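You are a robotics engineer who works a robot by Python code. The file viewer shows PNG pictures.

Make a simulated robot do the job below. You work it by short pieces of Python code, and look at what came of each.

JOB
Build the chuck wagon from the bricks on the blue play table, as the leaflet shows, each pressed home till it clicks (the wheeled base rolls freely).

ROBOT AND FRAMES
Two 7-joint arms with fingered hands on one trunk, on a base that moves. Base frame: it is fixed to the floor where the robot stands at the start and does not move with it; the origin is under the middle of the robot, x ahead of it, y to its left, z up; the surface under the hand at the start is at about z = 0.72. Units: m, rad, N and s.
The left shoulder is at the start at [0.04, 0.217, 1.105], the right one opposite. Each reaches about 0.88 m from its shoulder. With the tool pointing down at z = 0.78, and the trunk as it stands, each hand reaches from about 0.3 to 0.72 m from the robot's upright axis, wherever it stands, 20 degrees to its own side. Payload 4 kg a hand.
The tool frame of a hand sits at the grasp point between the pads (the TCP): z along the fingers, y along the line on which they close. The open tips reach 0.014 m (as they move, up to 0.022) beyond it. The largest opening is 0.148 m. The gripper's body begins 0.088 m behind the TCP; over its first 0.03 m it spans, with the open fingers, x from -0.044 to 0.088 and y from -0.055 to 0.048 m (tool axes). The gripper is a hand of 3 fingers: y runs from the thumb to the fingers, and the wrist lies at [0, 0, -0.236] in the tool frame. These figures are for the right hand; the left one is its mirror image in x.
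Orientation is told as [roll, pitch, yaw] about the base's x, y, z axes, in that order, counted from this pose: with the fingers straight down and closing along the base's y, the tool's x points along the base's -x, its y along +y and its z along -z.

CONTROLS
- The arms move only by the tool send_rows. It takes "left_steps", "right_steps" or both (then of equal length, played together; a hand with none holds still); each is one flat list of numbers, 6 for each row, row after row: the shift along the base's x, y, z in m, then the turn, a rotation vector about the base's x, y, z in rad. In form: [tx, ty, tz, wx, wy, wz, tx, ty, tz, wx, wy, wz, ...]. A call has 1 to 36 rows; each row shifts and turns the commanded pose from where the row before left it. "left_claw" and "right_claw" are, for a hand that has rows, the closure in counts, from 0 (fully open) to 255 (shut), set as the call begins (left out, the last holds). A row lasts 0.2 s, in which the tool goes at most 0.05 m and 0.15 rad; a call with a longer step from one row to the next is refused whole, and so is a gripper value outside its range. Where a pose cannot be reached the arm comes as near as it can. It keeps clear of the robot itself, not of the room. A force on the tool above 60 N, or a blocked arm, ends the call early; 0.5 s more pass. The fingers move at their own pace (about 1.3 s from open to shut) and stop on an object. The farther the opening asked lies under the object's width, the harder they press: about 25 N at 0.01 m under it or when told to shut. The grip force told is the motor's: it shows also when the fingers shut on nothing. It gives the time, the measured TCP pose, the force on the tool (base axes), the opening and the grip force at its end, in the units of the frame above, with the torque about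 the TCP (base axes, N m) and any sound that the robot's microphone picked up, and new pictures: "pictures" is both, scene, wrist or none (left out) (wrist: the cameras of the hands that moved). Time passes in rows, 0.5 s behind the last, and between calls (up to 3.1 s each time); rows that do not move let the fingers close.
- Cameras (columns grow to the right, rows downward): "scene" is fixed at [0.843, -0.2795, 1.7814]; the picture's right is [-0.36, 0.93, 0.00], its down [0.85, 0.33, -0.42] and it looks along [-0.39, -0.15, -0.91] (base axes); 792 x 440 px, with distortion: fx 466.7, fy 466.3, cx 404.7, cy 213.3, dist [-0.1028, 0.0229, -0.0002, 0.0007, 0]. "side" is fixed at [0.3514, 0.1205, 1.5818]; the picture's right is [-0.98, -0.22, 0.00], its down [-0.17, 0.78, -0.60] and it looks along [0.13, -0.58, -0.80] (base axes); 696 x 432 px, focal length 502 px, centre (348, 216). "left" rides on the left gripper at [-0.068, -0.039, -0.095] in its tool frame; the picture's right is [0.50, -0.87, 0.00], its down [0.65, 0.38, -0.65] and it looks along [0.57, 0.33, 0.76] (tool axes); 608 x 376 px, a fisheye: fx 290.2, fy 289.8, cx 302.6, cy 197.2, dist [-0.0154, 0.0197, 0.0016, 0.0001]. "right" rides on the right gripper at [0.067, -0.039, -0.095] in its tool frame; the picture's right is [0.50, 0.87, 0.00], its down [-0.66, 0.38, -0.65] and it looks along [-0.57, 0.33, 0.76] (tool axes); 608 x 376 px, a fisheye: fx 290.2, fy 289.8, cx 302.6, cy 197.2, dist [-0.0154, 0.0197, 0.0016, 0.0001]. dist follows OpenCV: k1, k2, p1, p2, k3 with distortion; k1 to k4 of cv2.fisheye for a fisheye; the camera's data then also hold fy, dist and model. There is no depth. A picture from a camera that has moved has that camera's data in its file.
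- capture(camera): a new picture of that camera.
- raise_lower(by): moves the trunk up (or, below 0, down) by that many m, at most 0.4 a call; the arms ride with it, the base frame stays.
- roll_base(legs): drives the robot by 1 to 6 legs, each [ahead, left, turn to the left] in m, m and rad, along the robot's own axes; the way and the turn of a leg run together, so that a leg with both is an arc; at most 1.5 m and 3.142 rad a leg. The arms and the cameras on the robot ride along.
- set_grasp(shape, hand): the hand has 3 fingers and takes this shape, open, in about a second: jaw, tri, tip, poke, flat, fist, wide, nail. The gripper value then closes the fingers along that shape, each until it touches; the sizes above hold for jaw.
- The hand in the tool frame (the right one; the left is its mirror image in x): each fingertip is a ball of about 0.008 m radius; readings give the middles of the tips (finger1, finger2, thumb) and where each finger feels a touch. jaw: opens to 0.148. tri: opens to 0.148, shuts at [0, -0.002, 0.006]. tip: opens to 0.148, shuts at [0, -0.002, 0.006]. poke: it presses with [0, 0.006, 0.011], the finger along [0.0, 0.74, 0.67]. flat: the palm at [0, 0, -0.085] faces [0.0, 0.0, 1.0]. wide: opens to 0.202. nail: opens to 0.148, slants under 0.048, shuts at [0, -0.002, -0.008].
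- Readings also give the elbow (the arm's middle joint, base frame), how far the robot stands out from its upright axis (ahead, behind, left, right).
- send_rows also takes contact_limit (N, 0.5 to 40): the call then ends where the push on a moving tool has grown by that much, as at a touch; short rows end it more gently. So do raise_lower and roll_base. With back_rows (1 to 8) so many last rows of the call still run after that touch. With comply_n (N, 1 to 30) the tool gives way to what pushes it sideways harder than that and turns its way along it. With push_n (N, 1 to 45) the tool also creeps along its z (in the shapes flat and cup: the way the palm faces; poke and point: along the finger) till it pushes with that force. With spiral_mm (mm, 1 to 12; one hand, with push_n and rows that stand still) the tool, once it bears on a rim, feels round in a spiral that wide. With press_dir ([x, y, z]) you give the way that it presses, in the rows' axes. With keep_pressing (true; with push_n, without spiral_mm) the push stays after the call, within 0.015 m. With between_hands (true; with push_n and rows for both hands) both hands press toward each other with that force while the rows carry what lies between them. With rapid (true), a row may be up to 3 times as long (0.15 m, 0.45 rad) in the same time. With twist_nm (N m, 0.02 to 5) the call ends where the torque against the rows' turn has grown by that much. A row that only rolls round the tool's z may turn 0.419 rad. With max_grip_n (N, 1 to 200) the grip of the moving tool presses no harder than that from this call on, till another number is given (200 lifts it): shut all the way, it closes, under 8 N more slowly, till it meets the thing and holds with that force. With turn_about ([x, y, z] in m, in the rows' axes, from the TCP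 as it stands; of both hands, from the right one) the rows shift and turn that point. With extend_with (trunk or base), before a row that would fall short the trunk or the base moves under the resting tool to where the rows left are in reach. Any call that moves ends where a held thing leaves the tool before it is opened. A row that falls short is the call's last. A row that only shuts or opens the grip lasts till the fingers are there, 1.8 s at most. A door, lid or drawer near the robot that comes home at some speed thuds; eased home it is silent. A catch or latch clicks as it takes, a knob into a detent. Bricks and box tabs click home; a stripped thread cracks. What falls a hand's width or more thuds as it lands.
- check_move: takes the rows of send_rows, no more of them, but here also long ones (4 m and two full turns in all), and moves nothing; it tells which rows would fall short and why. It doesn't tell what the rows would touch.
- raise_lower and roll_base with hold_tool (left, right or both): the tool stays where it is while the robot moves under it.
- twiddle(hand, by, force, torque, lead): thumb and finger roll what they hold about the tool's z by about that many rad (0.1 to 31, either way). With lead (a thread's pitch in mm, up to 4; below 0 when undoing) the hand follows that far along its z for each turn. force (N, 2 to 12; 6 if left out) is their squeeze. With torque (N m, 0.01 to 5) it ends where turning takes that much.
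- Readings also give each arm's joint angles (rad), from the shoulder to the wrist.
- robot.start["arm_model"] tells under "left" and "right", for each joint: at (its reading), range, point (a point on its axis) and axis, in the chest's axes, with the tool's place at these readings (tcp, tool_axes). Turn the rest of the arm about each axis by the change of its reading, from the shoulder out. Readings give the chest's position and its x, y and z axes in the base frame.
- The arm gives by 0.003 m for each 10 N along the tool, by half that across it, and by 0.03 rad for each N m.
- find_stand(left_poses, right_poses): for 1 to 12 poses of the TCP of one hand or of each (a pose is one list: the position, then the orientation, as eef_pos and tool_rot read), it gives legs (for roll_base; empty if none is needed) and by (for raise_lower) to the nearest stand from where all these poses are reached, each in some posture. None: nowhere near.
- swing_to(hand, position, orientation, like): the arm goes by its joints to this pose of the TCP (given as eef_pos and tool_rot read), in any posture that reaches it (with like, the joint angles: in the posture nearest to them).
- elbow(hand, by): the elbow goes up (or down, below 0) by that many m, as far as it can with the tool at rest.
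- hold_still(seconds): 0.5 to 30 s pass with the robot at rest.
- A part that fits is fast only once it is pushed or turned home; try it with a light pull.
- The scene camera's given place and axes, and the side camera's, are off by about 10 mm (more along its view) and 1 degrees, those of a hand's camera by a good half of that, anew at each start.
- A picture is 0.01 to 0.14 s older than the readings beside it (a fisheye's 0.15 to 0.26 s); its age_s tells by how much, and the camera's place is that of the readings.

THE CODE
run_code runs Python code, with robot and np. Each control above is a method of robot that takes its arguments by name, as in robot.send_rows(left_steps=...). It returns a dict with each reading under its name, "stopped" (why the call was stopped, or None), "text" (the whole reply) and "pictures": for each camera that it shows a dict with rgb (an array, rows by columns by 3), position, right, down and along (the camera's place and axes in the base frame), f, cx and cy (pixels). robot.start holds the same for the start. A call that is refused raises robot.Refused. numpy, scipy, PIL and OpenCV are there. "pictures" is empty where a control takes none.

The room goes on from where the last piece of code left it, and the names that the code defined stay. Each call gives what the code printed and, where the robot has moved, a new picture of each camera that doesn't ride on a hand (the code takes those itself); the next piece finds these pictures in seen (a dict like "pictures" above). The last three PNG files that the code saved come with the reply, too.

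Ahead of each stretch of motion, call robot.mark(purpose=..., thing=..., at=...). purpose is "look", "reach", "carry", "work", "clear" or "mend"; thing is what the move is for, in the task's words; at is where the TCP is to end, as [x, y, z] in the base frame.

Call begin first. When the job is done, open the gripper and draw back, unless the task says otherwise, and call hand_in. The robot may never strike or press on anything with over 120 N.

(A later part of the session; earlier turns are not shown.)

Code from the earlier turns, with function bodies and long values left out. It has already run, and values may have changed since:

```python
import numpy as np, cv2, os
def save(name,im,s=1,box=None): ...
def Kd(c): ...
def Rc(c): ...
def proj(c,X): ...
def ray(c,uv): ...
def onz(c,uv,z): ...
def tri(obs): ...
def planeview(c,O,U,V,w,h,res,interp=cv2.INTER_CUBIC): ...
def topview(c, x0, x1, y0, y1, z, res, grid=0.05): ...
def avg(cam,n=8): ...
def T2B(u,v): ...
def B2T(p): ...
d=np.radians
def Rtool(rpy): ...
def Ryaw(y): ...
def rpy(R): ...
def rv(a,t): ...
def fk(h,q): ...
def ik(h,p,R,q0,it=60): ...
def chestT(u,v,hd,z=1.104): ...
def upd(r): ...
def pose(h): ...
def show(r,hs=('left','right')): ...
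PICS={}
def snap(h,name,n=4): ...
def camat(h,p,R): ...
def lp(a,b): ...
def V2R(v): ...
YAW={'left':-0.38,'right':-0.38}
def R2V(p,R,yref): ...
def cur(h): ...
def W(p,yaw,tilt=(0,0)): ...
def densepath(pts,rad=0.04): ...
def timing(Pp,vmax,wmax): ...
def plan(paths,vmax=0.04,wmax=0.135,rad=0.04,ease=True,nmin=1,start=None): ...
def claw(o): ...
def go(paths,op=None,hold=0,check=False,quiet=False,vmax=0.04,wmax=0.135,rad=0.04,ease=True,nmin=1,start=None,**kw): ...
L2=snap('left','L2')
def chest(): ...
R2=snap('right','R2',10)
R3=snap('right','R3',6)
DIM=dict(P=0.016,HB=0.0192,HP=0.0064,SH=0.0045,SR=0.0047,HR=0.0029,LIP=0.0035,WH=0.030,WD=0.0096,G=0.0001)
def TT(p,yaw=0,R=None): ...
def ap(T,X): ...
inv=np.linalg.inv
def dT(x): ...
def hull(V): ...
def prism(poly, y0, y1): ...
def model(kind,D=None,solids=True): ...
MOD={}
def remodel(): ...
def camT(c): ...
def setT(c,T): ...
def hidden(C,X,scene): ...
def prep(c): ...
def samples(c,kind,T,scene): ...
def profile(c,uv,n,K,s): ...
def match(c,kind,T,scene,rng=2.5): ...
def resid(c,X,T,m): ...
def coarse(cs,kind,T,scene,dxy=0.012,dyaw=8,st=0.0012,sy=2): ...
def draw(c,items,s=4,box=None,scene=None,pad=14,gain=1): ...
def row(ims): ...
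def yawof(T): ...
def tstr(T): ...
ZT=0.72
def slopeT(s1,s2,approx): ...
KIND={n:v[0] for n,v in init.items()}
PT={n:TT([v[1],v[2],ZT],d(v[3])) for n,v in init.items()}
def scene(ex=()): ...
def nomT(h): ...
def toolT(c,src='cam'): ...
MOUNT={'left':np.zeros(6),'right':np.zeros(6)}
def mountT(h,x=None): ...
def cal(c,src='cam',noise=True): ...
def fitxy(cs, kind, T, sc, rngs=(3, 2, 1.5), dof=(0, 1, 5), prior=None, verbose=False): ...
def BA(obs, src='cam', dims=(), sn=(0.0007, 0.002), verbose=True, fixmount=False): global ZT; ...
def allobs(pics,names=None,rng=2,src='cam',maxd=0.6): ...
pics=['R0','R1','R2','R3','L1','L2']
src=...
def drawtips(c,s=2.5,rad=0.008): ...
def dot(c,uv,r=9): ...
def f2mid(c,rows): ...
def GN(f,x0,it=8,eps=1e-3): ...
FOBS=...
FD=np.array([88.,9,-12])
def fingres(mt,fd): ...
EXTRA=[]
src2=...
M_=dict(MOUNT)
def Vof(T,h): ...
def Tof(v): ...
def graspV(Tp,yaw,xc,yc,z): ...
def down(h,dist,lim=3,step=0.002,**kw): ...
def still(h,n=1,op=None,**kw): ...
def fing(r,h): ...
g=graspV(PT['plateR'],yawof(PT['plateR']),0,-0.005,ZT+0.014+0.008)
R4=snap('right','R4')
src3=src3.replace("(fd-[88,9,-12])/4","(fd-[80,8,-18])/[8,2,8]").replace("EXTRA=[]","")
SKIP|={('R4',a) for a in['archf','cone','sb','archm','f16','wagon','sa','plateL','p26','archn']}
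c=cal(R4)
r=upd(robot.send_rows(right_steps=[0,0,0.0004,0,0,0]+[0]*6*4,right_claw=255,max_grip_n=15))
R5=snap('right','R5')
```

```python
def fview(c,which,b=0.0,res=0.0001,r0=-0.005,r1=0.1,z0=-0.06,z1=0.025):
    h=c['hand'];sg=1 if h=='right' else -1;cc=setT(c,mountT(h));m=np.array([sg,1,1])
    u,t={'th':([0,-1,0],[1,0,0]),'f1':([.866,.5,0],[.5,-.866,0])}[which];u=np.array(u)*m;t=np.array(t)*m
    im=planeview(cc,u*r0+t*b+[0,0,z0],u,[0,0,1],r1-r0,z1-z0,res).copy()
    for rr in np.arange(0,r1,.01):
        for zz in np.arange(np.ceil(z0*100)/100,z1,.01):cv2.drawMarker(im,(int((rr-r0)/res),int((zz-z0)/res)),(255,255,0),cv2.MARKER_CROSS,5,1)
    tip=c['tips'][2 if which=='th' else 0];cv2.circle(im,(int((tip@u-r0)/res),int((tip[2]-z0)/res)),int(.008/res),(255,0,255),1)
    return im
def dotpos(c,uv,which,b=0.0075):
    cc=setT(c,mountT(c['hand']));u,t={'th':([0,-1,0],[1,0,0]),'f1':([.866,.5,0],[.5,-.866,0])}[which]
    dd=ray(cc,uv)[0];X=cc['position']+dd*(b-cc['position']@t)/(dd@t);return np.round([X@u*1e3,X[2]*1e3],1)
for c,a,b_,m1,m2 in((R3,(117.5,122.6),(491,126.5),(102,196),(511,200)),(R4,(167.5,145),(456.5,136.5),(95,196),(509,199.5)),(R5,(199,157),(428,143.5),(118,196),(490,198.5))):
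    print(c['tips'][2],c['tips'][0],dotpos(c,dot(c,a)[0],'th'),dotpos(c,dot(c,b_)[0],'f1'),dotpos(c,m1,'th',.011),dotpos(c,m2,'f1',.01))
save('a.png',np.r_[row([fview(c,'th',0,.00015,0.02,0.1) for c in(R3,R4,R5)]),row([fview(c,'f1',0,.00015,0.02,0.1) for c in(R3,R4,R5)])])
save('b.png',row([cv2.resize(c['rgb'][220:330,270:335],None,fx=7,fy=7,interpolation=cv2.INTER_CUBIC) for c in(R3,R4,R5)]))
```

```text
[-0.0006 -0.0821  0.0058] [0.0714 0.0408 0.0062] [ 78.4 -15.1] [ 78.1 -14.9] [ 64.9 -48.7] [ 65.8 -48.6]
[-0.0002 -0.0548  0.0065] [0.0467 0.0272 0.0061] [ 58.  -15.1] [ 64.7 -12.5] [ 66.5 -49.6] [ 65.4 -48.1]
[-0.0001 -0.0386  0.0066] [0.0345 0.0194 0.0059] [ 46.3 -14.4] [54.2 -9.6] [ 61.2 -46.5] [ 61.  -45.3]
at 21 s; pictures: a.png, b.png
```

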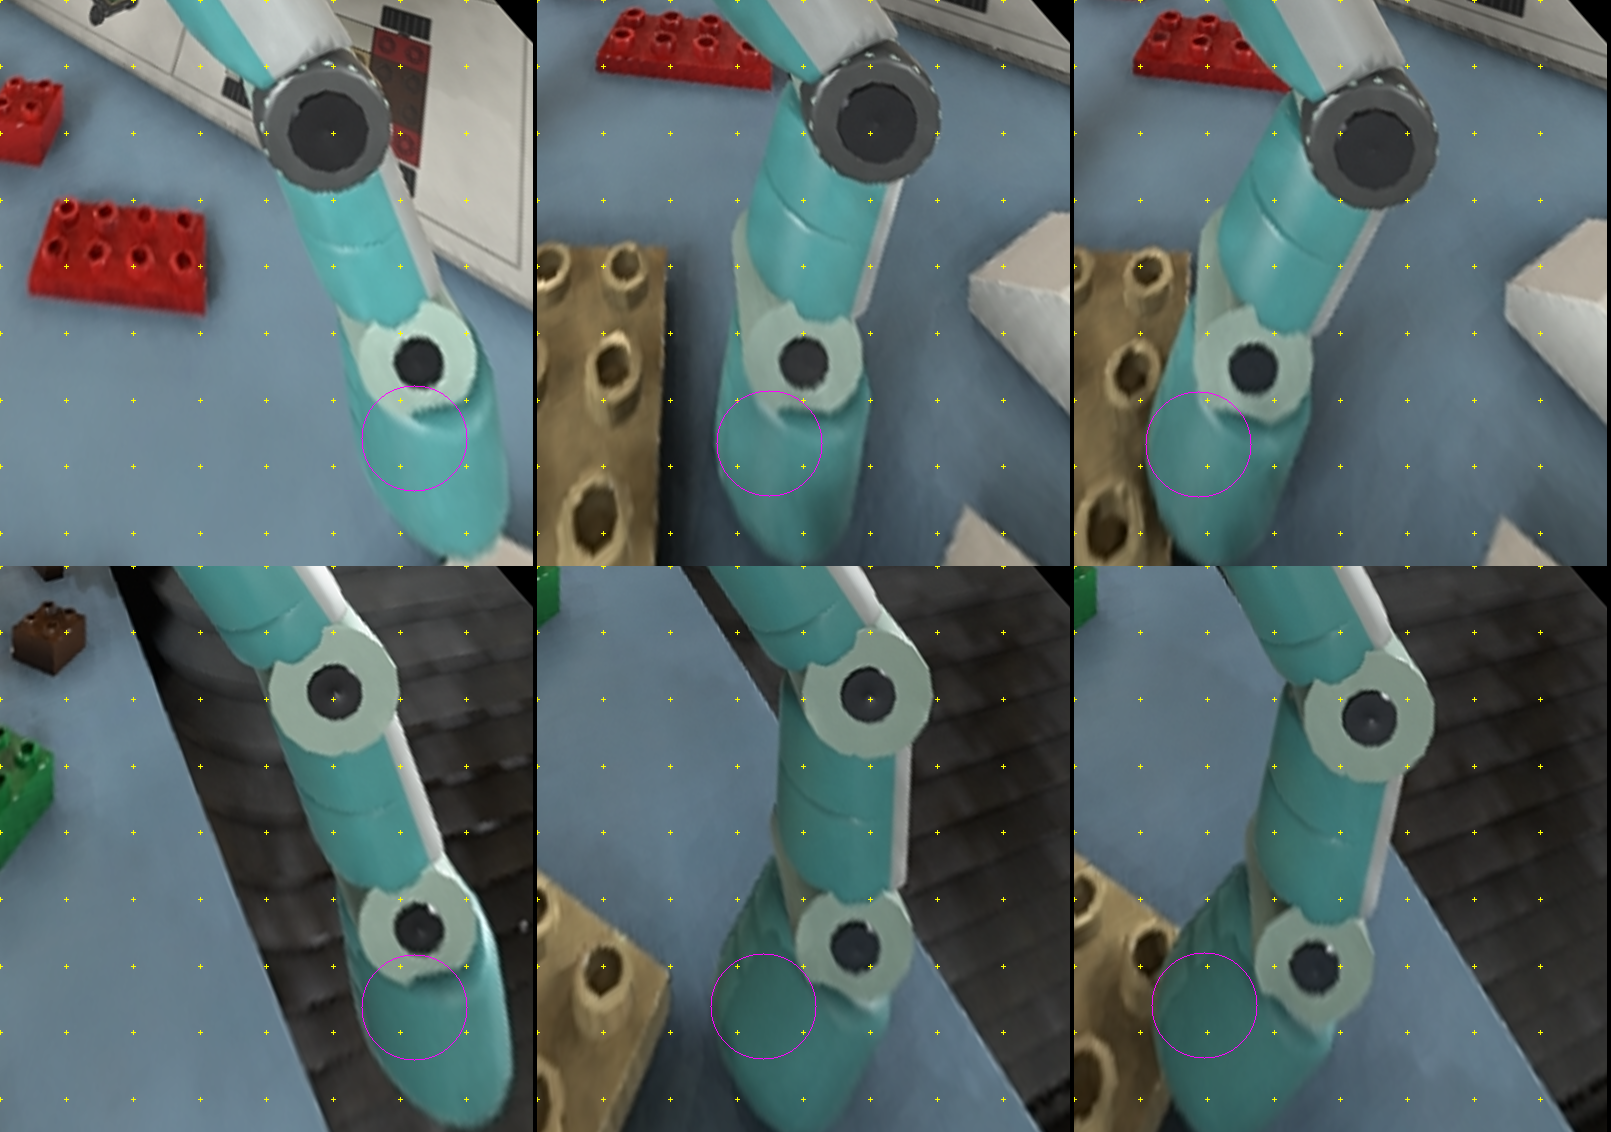

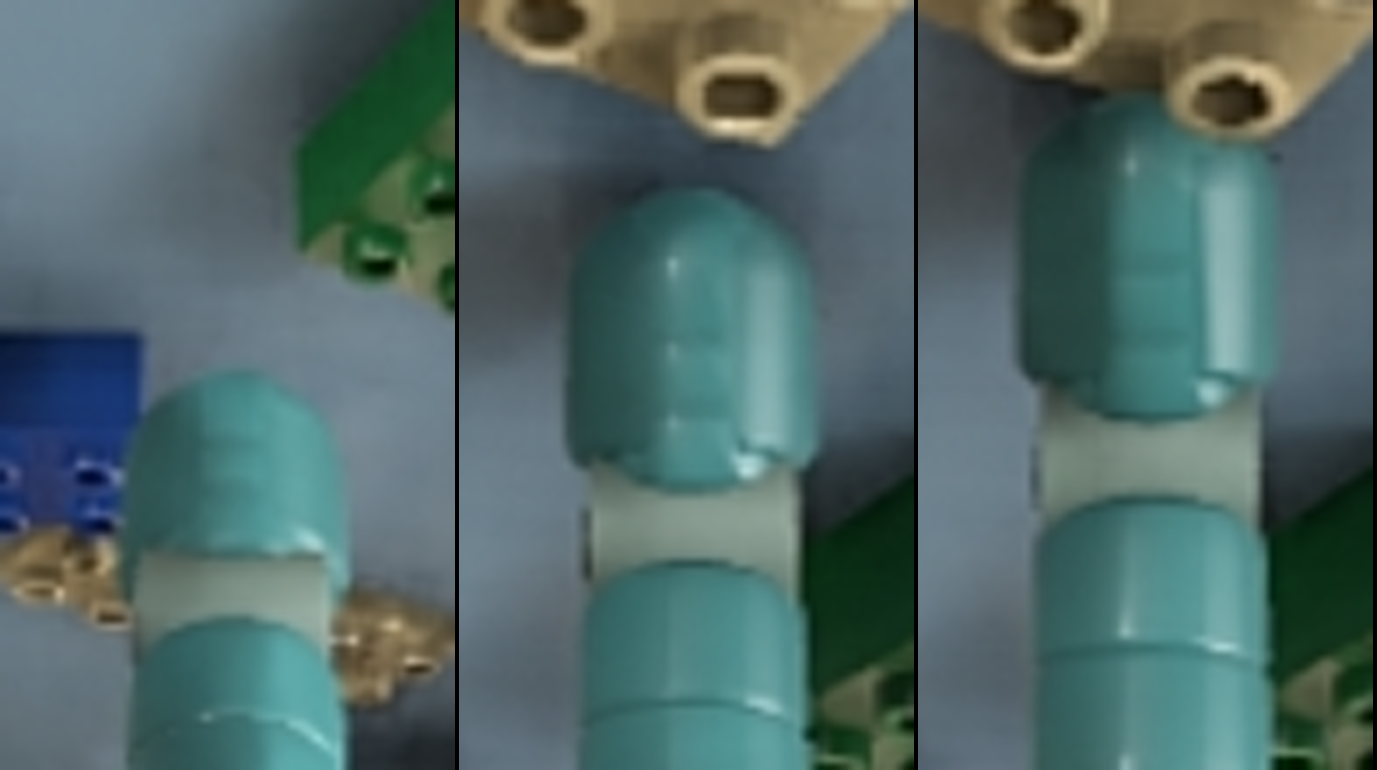

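```python
def held(c,kind,T0,dof=(0,1,2,3,4,5),rngs=(4,2.5,1.5),prior=None):
    cc=setT(prep(c),mountT(c['hand']));T,inf=fitxy([cc],kind,T0,[],rngs,dof,prior);return T,inf,cc
H5,inf,cc=held(R5,'p44',inv(cal(R5)['tool'])@PT['plateR']@TT([0,0,0]),rngs=(8,5,2.5,1.5));print(tstr(H5),inf)
robot.mark(purpose='carry',thing='right tan 4x4 plate',at=[0.563,-0.38,0.77])
r=upd(robot.send_rows(right_steps=[0,0,0.004,0,0,0]+[0,0,0.006,0,0,0]));show(r,['right']);fing(r,'right')
R6=snap('right','R6');H6,inf,cc=held(R6,'p44',H5);print(tstr(H6),inf)
save('a.png',draw(cc,[('p44',H6)],3,(60,40,560,330)))
```

```text
[-0.5 -3.1 15.9] yaw -179.6 tilt [ 0.2 -0.2] {'n': 194, 'tot': 195, 'med': 0.2, 'sd': array([0.1 , 0.07, 0.17, 0.16, 0.18, 0.09])}
t=22.0 stopped=None
  right p [ 0.3451 -0.7124  0.7473] rot [-0.2  0.3 24.8] F [-0.1, 0.3, 0.2] open 0.0566 gf 8.9 q [ 1.36  1.26 -1.79  2.29 -2.37  1.55  1.39]
{'right_fingertips': [[0.0331, 0.0162, 0.0064], [-0.0349, 0.0174, 0.006], [-0.0002, -0.0307, 0.0047]], 'right_touch': [[0.0303, 0.0188, 0.0127], [-0.032, 0.0196, 0.0132], [-0.0002, -0.0327, 0.0135]]}
[ 3.5 -4.4  9. ] yaw -176.2 tilt [-2.   3.7] {'n': 58, 'tot': 154, 'med': 0.14, 'sd': array([0.23, 0.22, 0.42, 0.56, 0.51, 0.24])}
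at 22 s; pictures: scene, side, a.png
```

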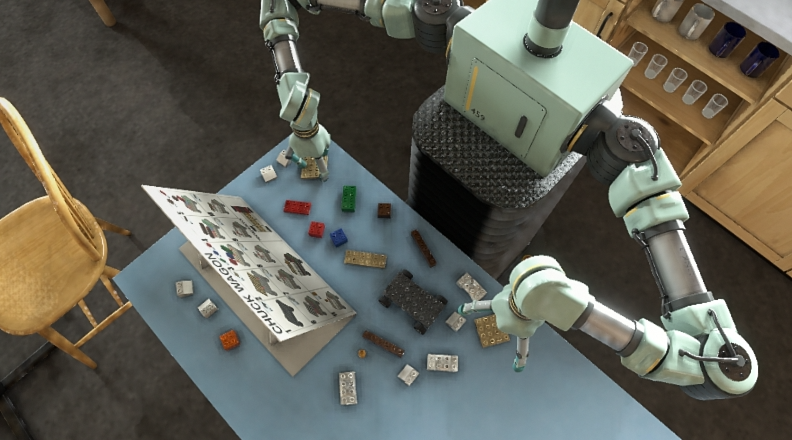

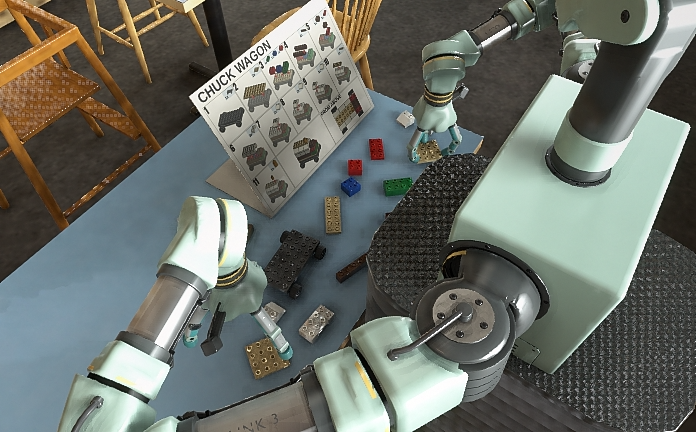

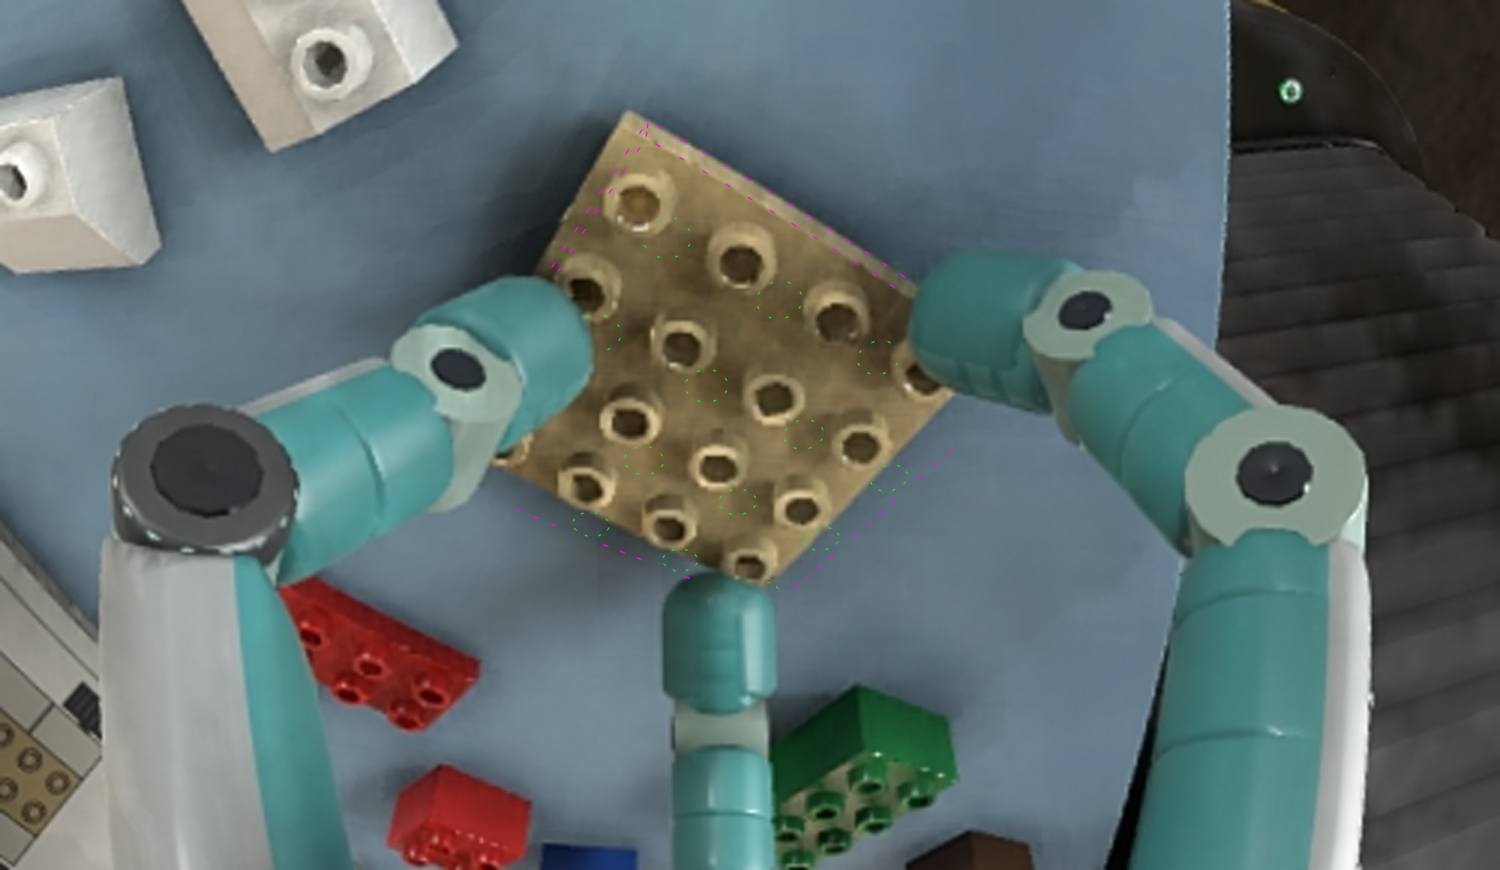

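```python
def held2(c,kind,T0,zs=(0,),dof=(0,1,2,3,4,5),dxy=0.005,dyaw=4,prior=None):
    cc=setT(prep(c),mountT(c['hand']));best=None
    for dz in zs:
        T=T0.copy();T[2,3]+=dz;T=coarse([cc],kind,T,[],dxy,dyaw,0.0007,2)
        T,inf=fitxy([cc],kind,T,[],(4,2.5,1.5),dof,prior)
        s=inf['n']/max(inf.get('tot',1),1)-inf.get('med',1)*.3
        if best is None or s>best[0]:best=(s,T,inf)
    return best[1],best[2],cc
H6,inf,cc=held2(R6,'p44',H5,(0.003,0.006,0.01));print(tstr(H6),inf)
print(tstr(cal(R6)['tool']@H6))
R6b=snap('right','R6b');print(np.abs(R6b['rgb'].astype(float)-R6['rgb']).mean(),R6b['tips'])
save('a.png',draw(cc,[('p44',H6)],3,(60,40,560,330)))
```

```text
[-0.6 -4.9 20.3] yaw -178.8 tilt [ 0.4 -3.5] {'n': 170, 'tot': 175, 'med': 0.15, 'sd': array([0.1 , 0.06, 0.17, 0.21, 0.2 , 0.09])}
[ 347.6 -717.1  726.4] yaw 23.6 tilt [ 1.3 -3.1]
1.5521606126353116 [[ 0.0331  0.0162  0.0064]
 [-0.0349  0.0174  0.006 ]
 [-0.0002 -0.0307  0.0047]]
at 22 s; pictures: a.png
```

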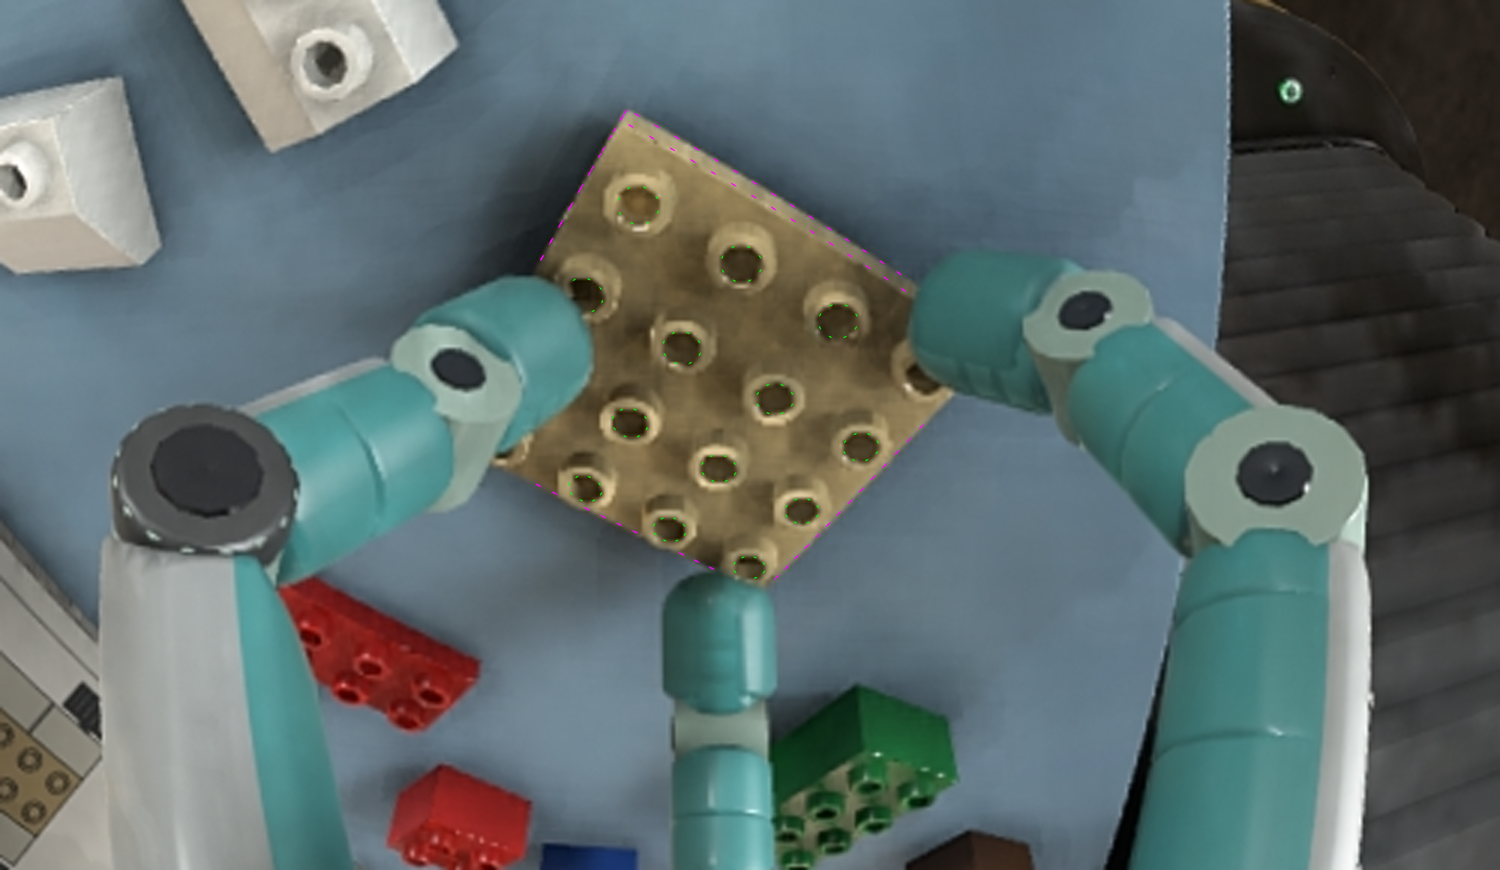

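```python
src=src.replace("z0=h-D['WD'] if kind=='wagon' else 0","z0=h-D['WD'] if kind=='wagon' else D['B0']").replace("poly=[(-a,0),(a,0),(a,D['LIP'])","poly=[(-a,z0),(a,z0),(a,D['LIP'])").replace("s[0][2]==0 and s[1][2]==0","s[0][2]==z0 and s[1][2]==z0").replace("np.array([sx*a,sy*b,0]),np.array([sx*P,sy*b,0])","np.array([sx*a,sy*b,z0]),np.array([sx*P,sy*b,z0])").replace("for z in(0,h):","for z in(z0,h):")
src=src.replace("DIM=dict(P=0.016,HB=0.0192,HP=0.0064,SH=0.0045,SR=0.0047,HR=0.0029,LIP=0.0035,WH=0.030,WD=0.0096,G=0.0001)","DIM=dict(P=0.016,HB=0.0192,HP=0.0064,SH=0.0043,SR=0.0047,HR=0.00275,LIP=0.0072,WH=0.031,WD=0.0087,G=0.00025,B0=0.00085)")
open('vis.py','w').write(src);exec(src)
EXTRA[:]=[lambda x:(x[12]-719.2)/0.4];ZT=0.719
for a in PT:PT[a][2,3]=ZT
BA(allobs(pics,rng=1.8),dims=('SH','B0','WH','LIP'))
H6,inf,cc=held2(R6,'p44',H6,(0.001,));print(tstr(H6),inf)
src4=r'''
def tips2img(c):return c
def fitwag(pcs,extra=(),rngs=(4,2.5,1.5),static=True,zfree=False,verbose=True,skipw=False):
    """joint fit of the wagon (with what is on it) and each picture's pose noise; extra: (picture, kind, tool-frame pose) of held parts hide edges"""
    T0=PT['wagon'].copy();x=np.r_[np.zeros(4),np.concatenate([c.get('nz',np.zeros(6))*1e3 for c in pcs])];base=[toolT(c) for c in pcs]
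    def un(x):
        T=T0@TT([x[0]*1e-3,x[1]*1e-3,x[3]*1e-3],x[2]/50)
        return T,[setT(prep(c),b@dT(x[4+6*i:10+6*i]*1e-3)@mountT(c['hand'])) for i,(c,b) in enumerate(zip(pcs,base))]
    for rg in rngs:
        T,cs=un(x);grp=[('wagon',np.eye(4))]+[(KIND[n],ASM[n]) for n in ASM]
        sc=[(k,T@A) for k,A in grp]+[(KIND[n],PT[n]) for n in PT if n!='wagon']+[(k,cs[i] and (camT(cs[i])@inv(mountT(pcs[i]['hand'])))@H) for i,k,H in extra]
        ms=[]
        for i,c in enumerate(cs):
            for k,A in grp:
                m=match(c,k,T@A,sc,rg)
                if m is not None and len(m['i']):ms.append((i,k,A,m,True))
            for n in(PT if static else []):
                if n=='wagon' or np.linalg.norm(PT[n][:3,3]-c['position'])>.33:continue
                m=match(c,KIND[n],PT[n],sc,rg)
                if m is not None and len(m['i'])>8:m['w']=m['w']*.5;ms.append((i,KIND[n],PT[n],m,False))
        def f(x):
            T,cs=un(x);r=np.concatenate([resid(cs[i],MOD[k]['X'],T@A if g else A,m) for i,k,A,m,g in ms])
            return np.r_[np.sign(r)*np.sqrt(.16*np.log1p(r*r/.16)),x[:3]/30,x[3]/(2 if zfree else .15),x[4:]/np.tile([1,1,1,3,3,3],len(pcs))]
        s=GN(f,x);x=s.x
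    T,cs=un(x);sd=np.sqrt(np.diag(inv(s.jac.T@s.jac)))
    for i,c in enumerate(pcs):c['nz']=x[4+6*i:10+6*i]*1e-3
    T[2,3]=T[2,3] if zfree else T0[2,3];PT['wagon']=T
    if verbose:
        ng=sum(len(m['i']) for i,k,A,m,g in ms if g);tg=sum(m['tot'] for i,k,A,m,g in ms if g)
        rr=np.concatenate([resid(cs[i],MOD[k]['X'],T@A,m) for i,k,A,m,g in ms if g])
        print('wagon',tstr(T),'moved',np.round(x[:4]*[1,1,1.146,1],2),'sd',np.round(sd[:3],2),'n %d/%d med %.2f'%(ng,tg,np.median(np.abs(rr))),'nz',np.round(x[4:],1))
    return T
def asm():return [('wagon',PT['wagon'])]+[(KIND[n],PT['wagon']@ASM[n]) for n in ASM]
def scene(ex=()):return [(KIND[n],PT[n]) for n in PT if n not in ex]+[(KIND[n],PT['wagon']@ASM[n]) for n in ASM if n not in ex]
def sym(T,H,yawref,n):
    # the part's pose T, turned by its own symmetry so that the tool's yaw is nearest yawref
    c=[T@TT([0,0,0],2*np.pi*k/n) for k in range(n)]
    return min(c,key=lambda A:abs((rpy((A@inv(H))[:3,:3])[2]-yawref+np.pi)%(2*np.pi)-np.pi))
def toolfor(Tgoal,H,yawref,dz=0):
    A=Tgoal@inv(H);return R2V(A[:3,3]+[0,0,dz],A[:3,:3],yawref)
'''
open('vis4.py','w').write(src4);exec(src4)
ASM={};del PT['plateR']
seat=TT([-0.032,0,DIM['WH']])
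G=sym(PT['wagon']@seat,H6,d(-14),4);seat=inv(PT['wagon'])@G
v=toolfor(G,H6,d(-14),0.022);print(v)
c0=Vof(cal(R6)['tool'],'right')
path=[c0+[0,0,0.04,0,0,0],v+[-0.02,-0.05,0.008,0,0,0],v]
go({'right':path},check=True)
r=go({'right':path},vmax=0.025,rad=0.03);fing(r,'right')
R7=snap('right','R7');L7=snap('left','L7')
H7,inf,cc=held2(R7,'p44',H6,(0,.002));print(tstr(H7),inf)
fitwag([R7,L7],[(0,'p44',H7)])
it=asm()+[('p44',cal(R7)['tool']@H7)]
save('a.png',draw(cal(R7),it,1400,gain=1.5));save('b.png',draw(cal(L7),it,900,gain=1.5))
```

```text
cost 318.8 n 7409 ZT 719.00+-0.39 {'SH': np.float64(4.3), 'B0': np.float64(0.85), 'WH': np.float64(31.0), 'LIP': np.float64(7.2)}
 L [ 1.4 -0.6 10.3 -6.5 11.  -1.6] [0.5 0.4 0.6 1.5 1.8 1.4]
 R [ 2.5 -3.1  1.4 -4.3 -9.  -9.7] [0.5 0.3 0.5 1.1 1.3 1.2]
   L1 [ 0.5 -0.5  0.3 -0.2  1.1  0.5]
   L2 [ 0.5 -1.   0.3 -0.5 -0.6 -2. ]
   R0 [ 0.7 -0.1 -0.2 -0.3  2.4 -0.7]
   R1 [ 0.1 -0.6  0.5  1.7 -0.   0.3]
   R2 [ 0.4 -0.3  0.4  1.1  0.  -0.9]
   R3 [-0.9 -0.3 -0.5 -1.2 -1.3  1.3]
   R4 [-0.4  0.9 -0.4 -0.8 -1.8 -1.9]
[-0.7 -4.8 21.2] yaw -178.8 tilt [ 0.5 -3.6] {'n': 166, 'tot': 172, 'med': 0.16, 'sd': array([0.1 , 0.05, 0.18, 0.21, 0.2 , 0.09])}
[ 0.56591051 -0.37652668  0.79288813 -0.23211996 -0.05935646  0.02311912]
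13 rows: every row is in reach
right fingertips at the last pose, as now bent (base frame): [[0.538, -0.353, 0.784], [0.604, -0.368, 0.784], [0.559, -0.406, 0.788]]
t=27.2 stopped=None
  right p [ 0.5668 -0.378   0.7911] rot [ -3.7   0.6 -13.1] F [0.5, 0.6, -0.2] open 0.056 gf 14.6 q [ 1.38  0.06 -1.58  1.72 -2.44  2.02  2.41]
   miss mm [ 0.9 -1.5 -1.8] deg [ 0.2  -0.04  0.07]
{'right_fingertips': [[0.0331, 0.0162, 0.0064], [-0.0348, 0.0155, 0.0061], [-0.0001, -0.0303, 0.0036]], 'right_touch': [[0.0316, 0.0193, 0.0151], [-0.0317, 0.0198, 0.0143], [-0.0002, -0.032, 0.0129]]}
[-0.4 -4.5 20.5] yaw -179.3 tilt [-0.5 -2.2] {'n': 167, 'tot': 167, 'med': 0.24, 'sd': array([0.11, 0.06, 0.21, 0.23, 0.2 , 0.1 ])}
wagon [ 573.  -351.3  719. ] yaw 75.3 tilt [0. 0.] moved [ 0.31  0.02 -0.22  0.08] sd [0.2  0.2  0.17] n 186/236 med 0.23 nz [ 1.7  1.1  0.8  0.2 -1.6 -0.9 -1.2  0.4  0.1 -0.6 -1.9 -1.5]
at 27 s; pictures: scene, side, a.png, b.png
```

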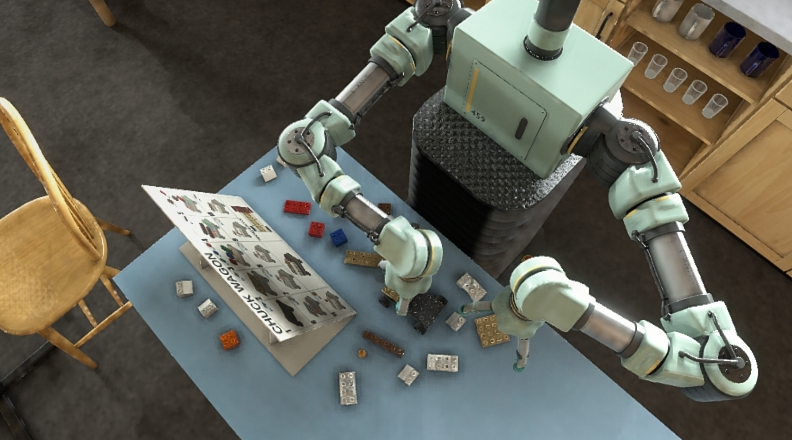

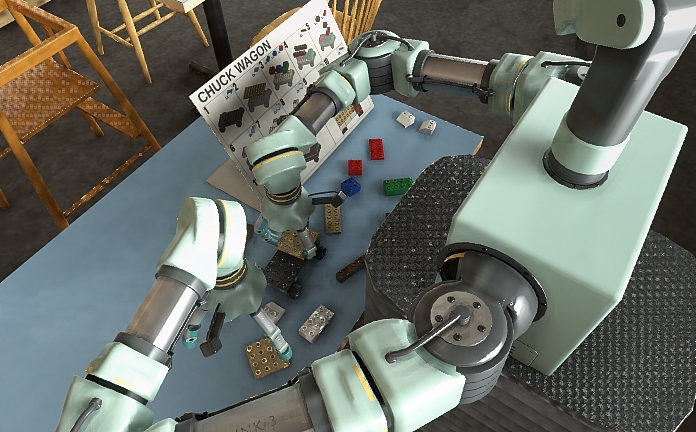

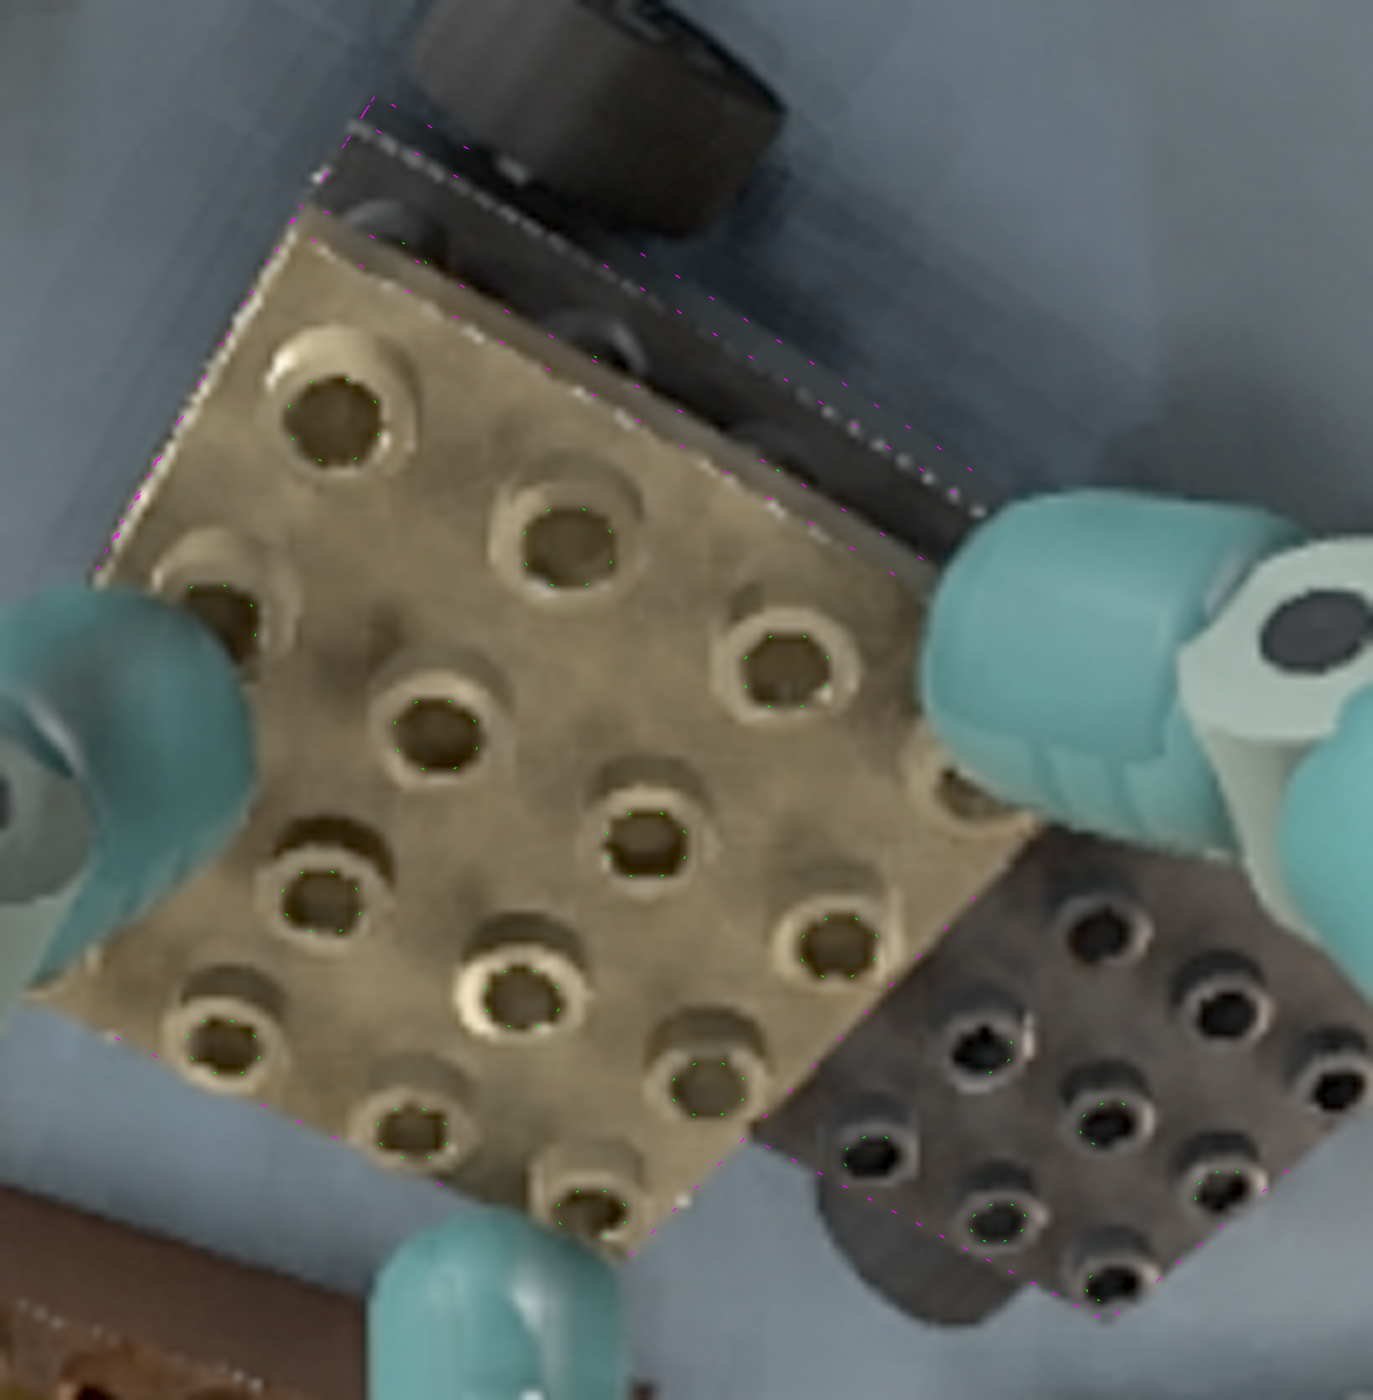

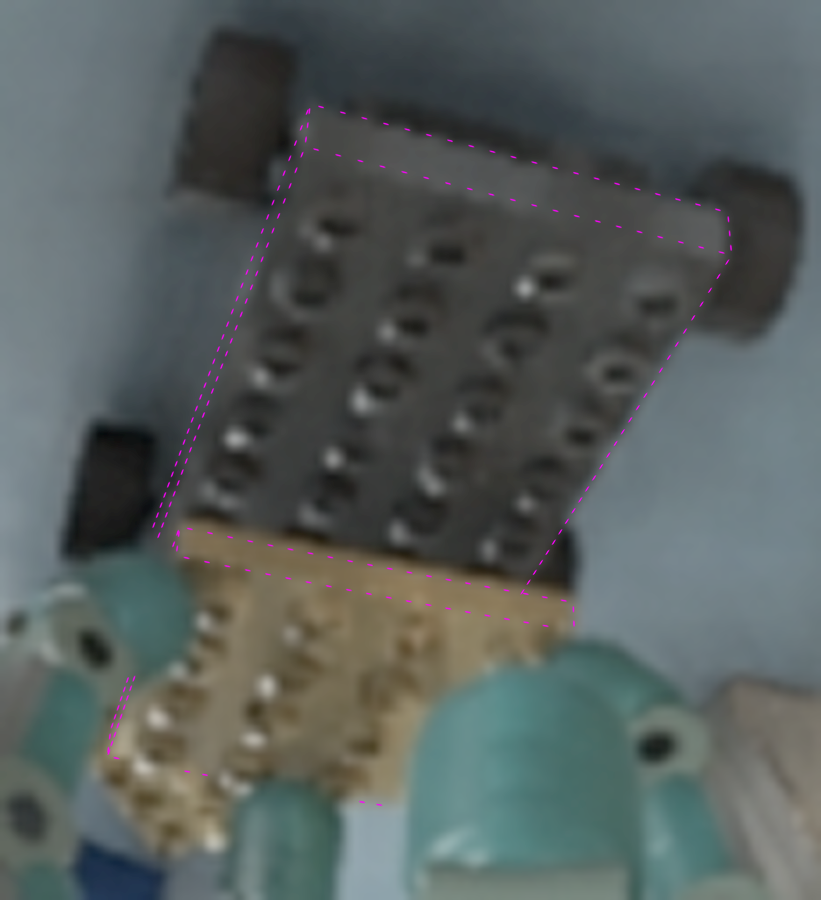

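```python
def rel(c,H,seat):
    E=inv(PT['wagon']@seat)@cal(c)['tool']@H
    S=PT['wagon']@seat;Ew=inv(PT['wagon'])@cal(c)['tool']@H
    return 'off(wagon axes) %s yaw %.2f tilt %s'%(np.round((Ew[:3,3]-seat[:3,3])*1e3,2),np.degrees(yawof(E)),np.round(np.degrees(Ew[:2,2]),1))
def look(h,name,kind,H,seat,both=False,zs=(0,),gain=1.4,size=1000,dof=(0,1,2,3,4,5),prior=None,rngs=(4,2.5,1.5),dxy=0.005):
    c=snap(h,name);pcs=[c]
    if both:pcs.append(snap('left' if h=='right' else 'right',name+'o'))
    H,inf,cc=held2(c,kind,H,zs,dof=dof,prior=prior,dxy=dxy);print('held',tstr(H),inf)
    fitwag(pcs,[(0,kind,H)],rngs);print(rel(c,H,seat))
    it=asm()+[(kind,cal(c)['tool']@H)]
    ims=[draw(cal(p),it,size if i==0 else size*.6,gain=gain) for i,p in enumerate(pcs)];save('a.png',row(ims));return c,H
def toseat(h,c,H,seat,dz,via=None,**kw):
    s=Vof(cal(c)['tool'],h);v=toolfor(PT['wagon']@seat,H,s[3],dz)
    return go({h:([] if via is None else [v+[0,0,via,0,0,0]])+[v]},start={h:s},**kw)
print(rel(R7,H7,seat))
r=toseat('right',R7,H7,seat,0.0065,vmax=0.008)
R8,H8=look('right','R8','p44',H7,seat,True)
```

```text
off(wagon axes) [ 0.04  0.49 20.26] yaw 0.88 tilt [ 1.4 -0.8]
t=28.4 stopped=None
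  right p [ 0.5673 -0.3763  0.779 ] rot [ -2.5  -0.3 -14. ] F [0.0, -1.0, 0.0] open 0.056 gf 15.7 q [ 1.35  0.07 -1.58  1.74 -2.46  1.99  2.44]
   miss mm [1.6 0.7 2.2] deg [ 0.03 -0.25  0.23]
held [-0.5 -4.5 20.7] yaw -179.3 tilt [-0.3 -2.2] {'n': 165, 'tot': 165, 'med': 0.25, 'sd': array([0.12, 0.06, 0.22, 0.25, 0.22, 0.1 ])}
wagon [ 573.4 -350.8  719. ] yaw 75.2 tilt [0. 0.] moved [ 0.57 -0.22 -0.13  0.01] sd [0.2  0.22 0.2 ] n 167/218 med 0.29 nz [ 2.1 -0.8 -0.1  0.8 -0.1 -1.1 -1.1  0.5  0.  -0.7 -1.7 -1.5]
off(wagon axes) [-0.11  0.84  8.2 ] yaw 0.12 tilt [0.3 0.1]
at 28 s; pictures: scene, side, a.png
```

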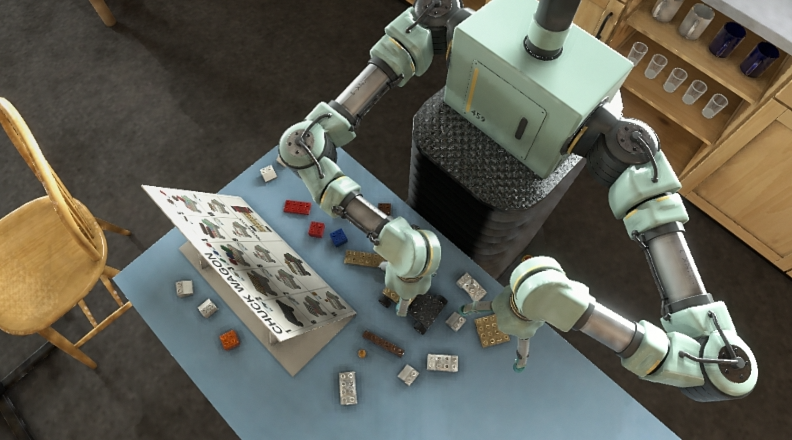

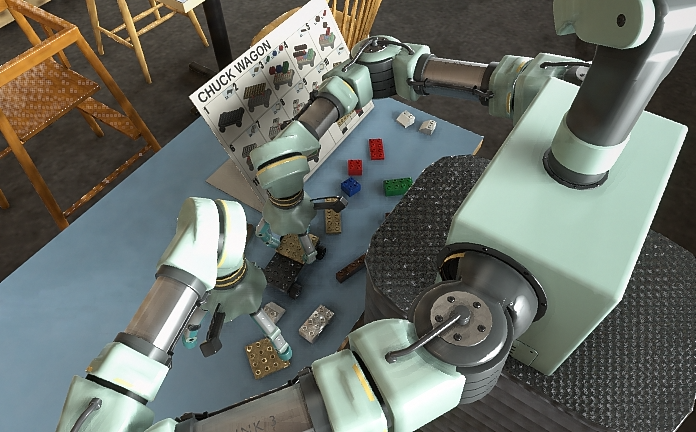

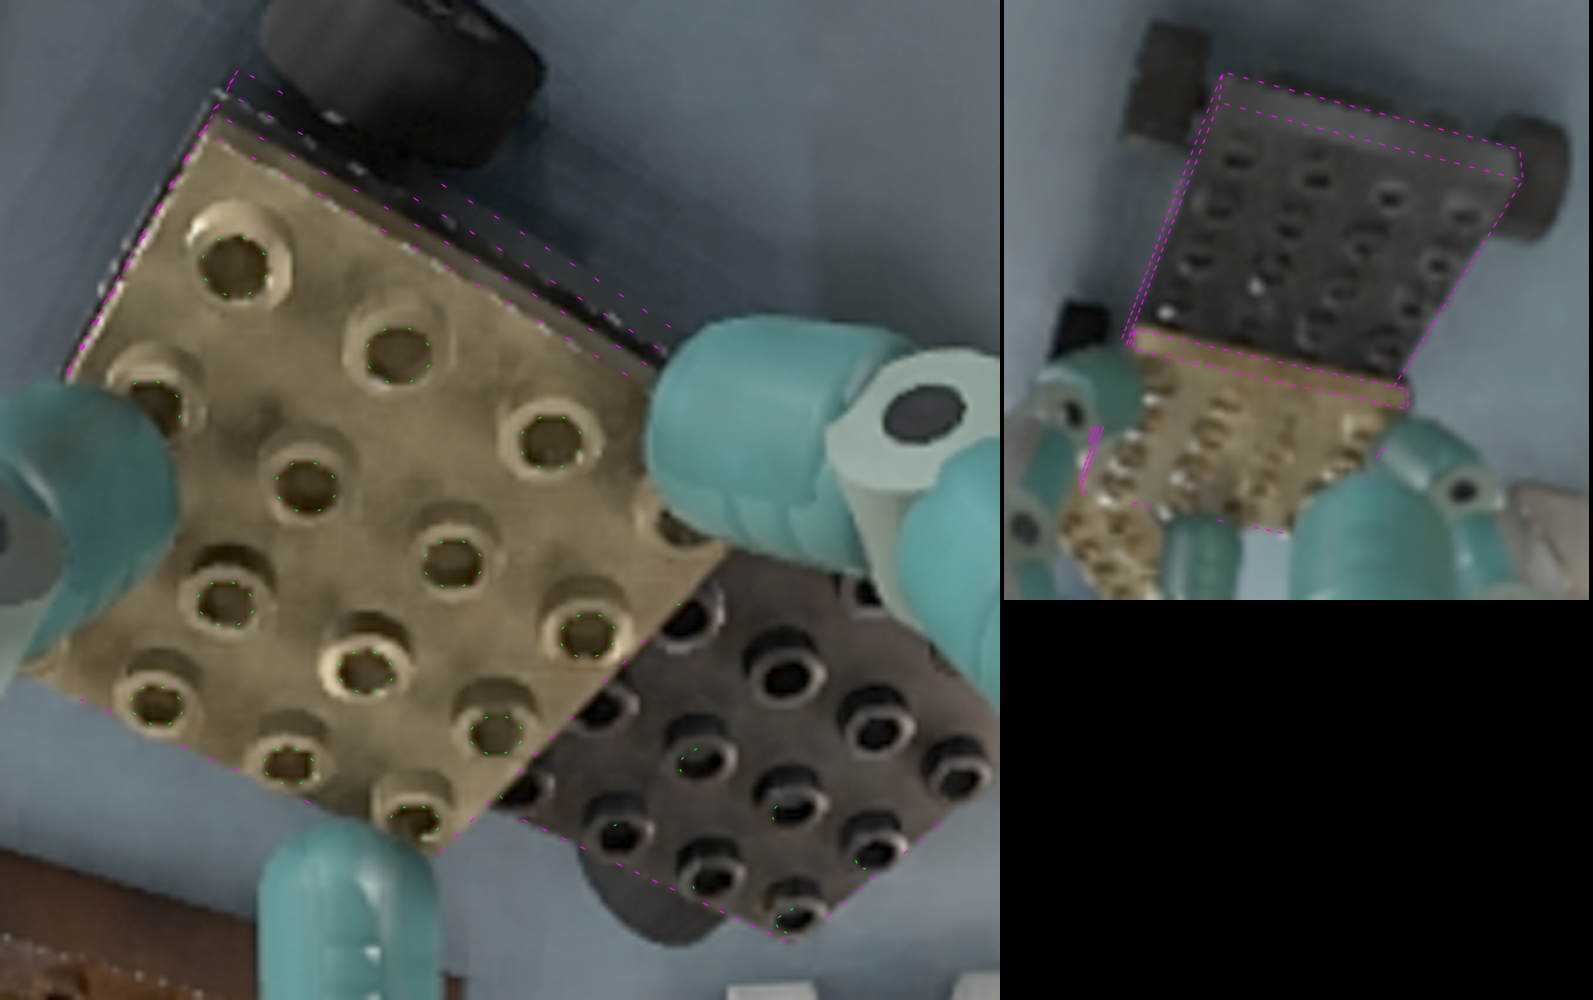

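```python
src=src.replace("m|=(c['rgb'].max(2)<4).astype(np.uint8)","yy,xx=np.mgrid[:m.shape[0],:m.shape[1]];m|=((np.hypot(xx-c['cx'],yy-c['cy'])>315)&(c.get('model')=='fisheye')).astype(np.uint8)")
src=src.replace("pts=[tip+[0,0,-.012],np.r_[u*(r*.8+.022),-.045],np.r_[u*.035,-.1]]","pts=[np.r_[u*(r*.66+.0245),-.012],np.r_[u*min(.066,r*.5+.042),-.046],np.r_[u*.035,-.1]]").replace("290*.0095","290*.0105")
src=src.replace("wt=np.minimum(g/8,1)","wt=np.minimum(g/np.where(K==1,5,8),1)")
D_=dict(DIM);open('vis.py','w').write(src);exec(src);DIM.update(D_);remodel()
for c in PICS.values(): c.pop('lab',None)
L8=PICS['R8o']
for c,H in((R7,H7),(R8,H8)):
    H,inf,cc=held2(c,'p44',H);print(tstr(H),inf)
    Tw,inf=fitxy([cal(c)],'wagon',PT['wagon'],[('p44',cal(c)['tool']@H)],(3,2,1.5),dof=(0,1,2,3,4,5));print(tstr(Tw),inf)
    E=inv(Tw)@cal(c)['tool']@H;print('  rel',tstr(E))
fitwag([R7,R8,L8],[(0,'p44',H7)],zfree=True);print(rel(R8,H8,seat))
im=draw(cal(R8),asm()+[('p44',cal(R8)['tool']@H8)],5,(200,80,470,290),gain=1.5)
mk=cv2.resize(R8['mask'].astype(np.uint8)[80:290,200:470],None,fx=5,fy=5,interpolation=0);im[(mk-cv2.erode(mk,np.ones((3,3),np.uint8)))>0]=(255,255,0);save('a.png',im)
```

```text
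[-0.4 -4.5 20.5] yaw -179.3 tilt [-0.4 -2.2] {'n': 178, 'tot': 186, 'med': 0.24, 'sd': array([0.11, 0.06, 0.19, 0.23, 0.18, 0.1 ])}
[ 573.  -351.3  719.3] yaw 75.3 tilt [-0.1 -0. ] {'n': 135, 'tot': 155, 'med': 0.15, 'sd': array([0.09, 0.13, 0.29, 0.27, 0.28, 0.1 ])}
  rel [-31.9   0.4  51. ] yaw -89.1 tilt [ 1.5 -0.8]
[-0.5 -4.5 20.7] yaw -179.3 tilt [-0.2 -2.2] {'n': 179, 'tot': 185, 'med': 0.26, 'sd': array([0.11, 0.06, 0.19, 0.23, 0.18, 0.1 ])}
[ 573.9 -350.8  718.7] yaw 75.2 tilt [-0.5  0. ] {'n': 149, 'tot': 174, 'med': 0.22, 'sd': array([0.07, 0.13, 0.25, 0.26, 0.23, 0.1 ])}
  rel [-32.2   0.9  39.6] yaw -89.9 tilt [ 0.4 -0.4]
wagon [ 573.  -351.2  719.4] yaw 75.3 tilt [0. 0.] moved [-0.51  0.25  0.13  0.36] sd [0.17 0.15 0.1 ] n 367/446 med 0.22 nz [ 1.7  1.2  0.8  0.3 -1.7 -0.9  2.1 -0.8 -0.   0.5  0.2 -1.2 -1.1  0.5
  0.  -0.7 -1.6 -1. ]
off(wagon axes) [0.36 0.65 7.79] yaw -0.00 tilt [0.3 0.1]
at 28 s; pictures: a.png
```

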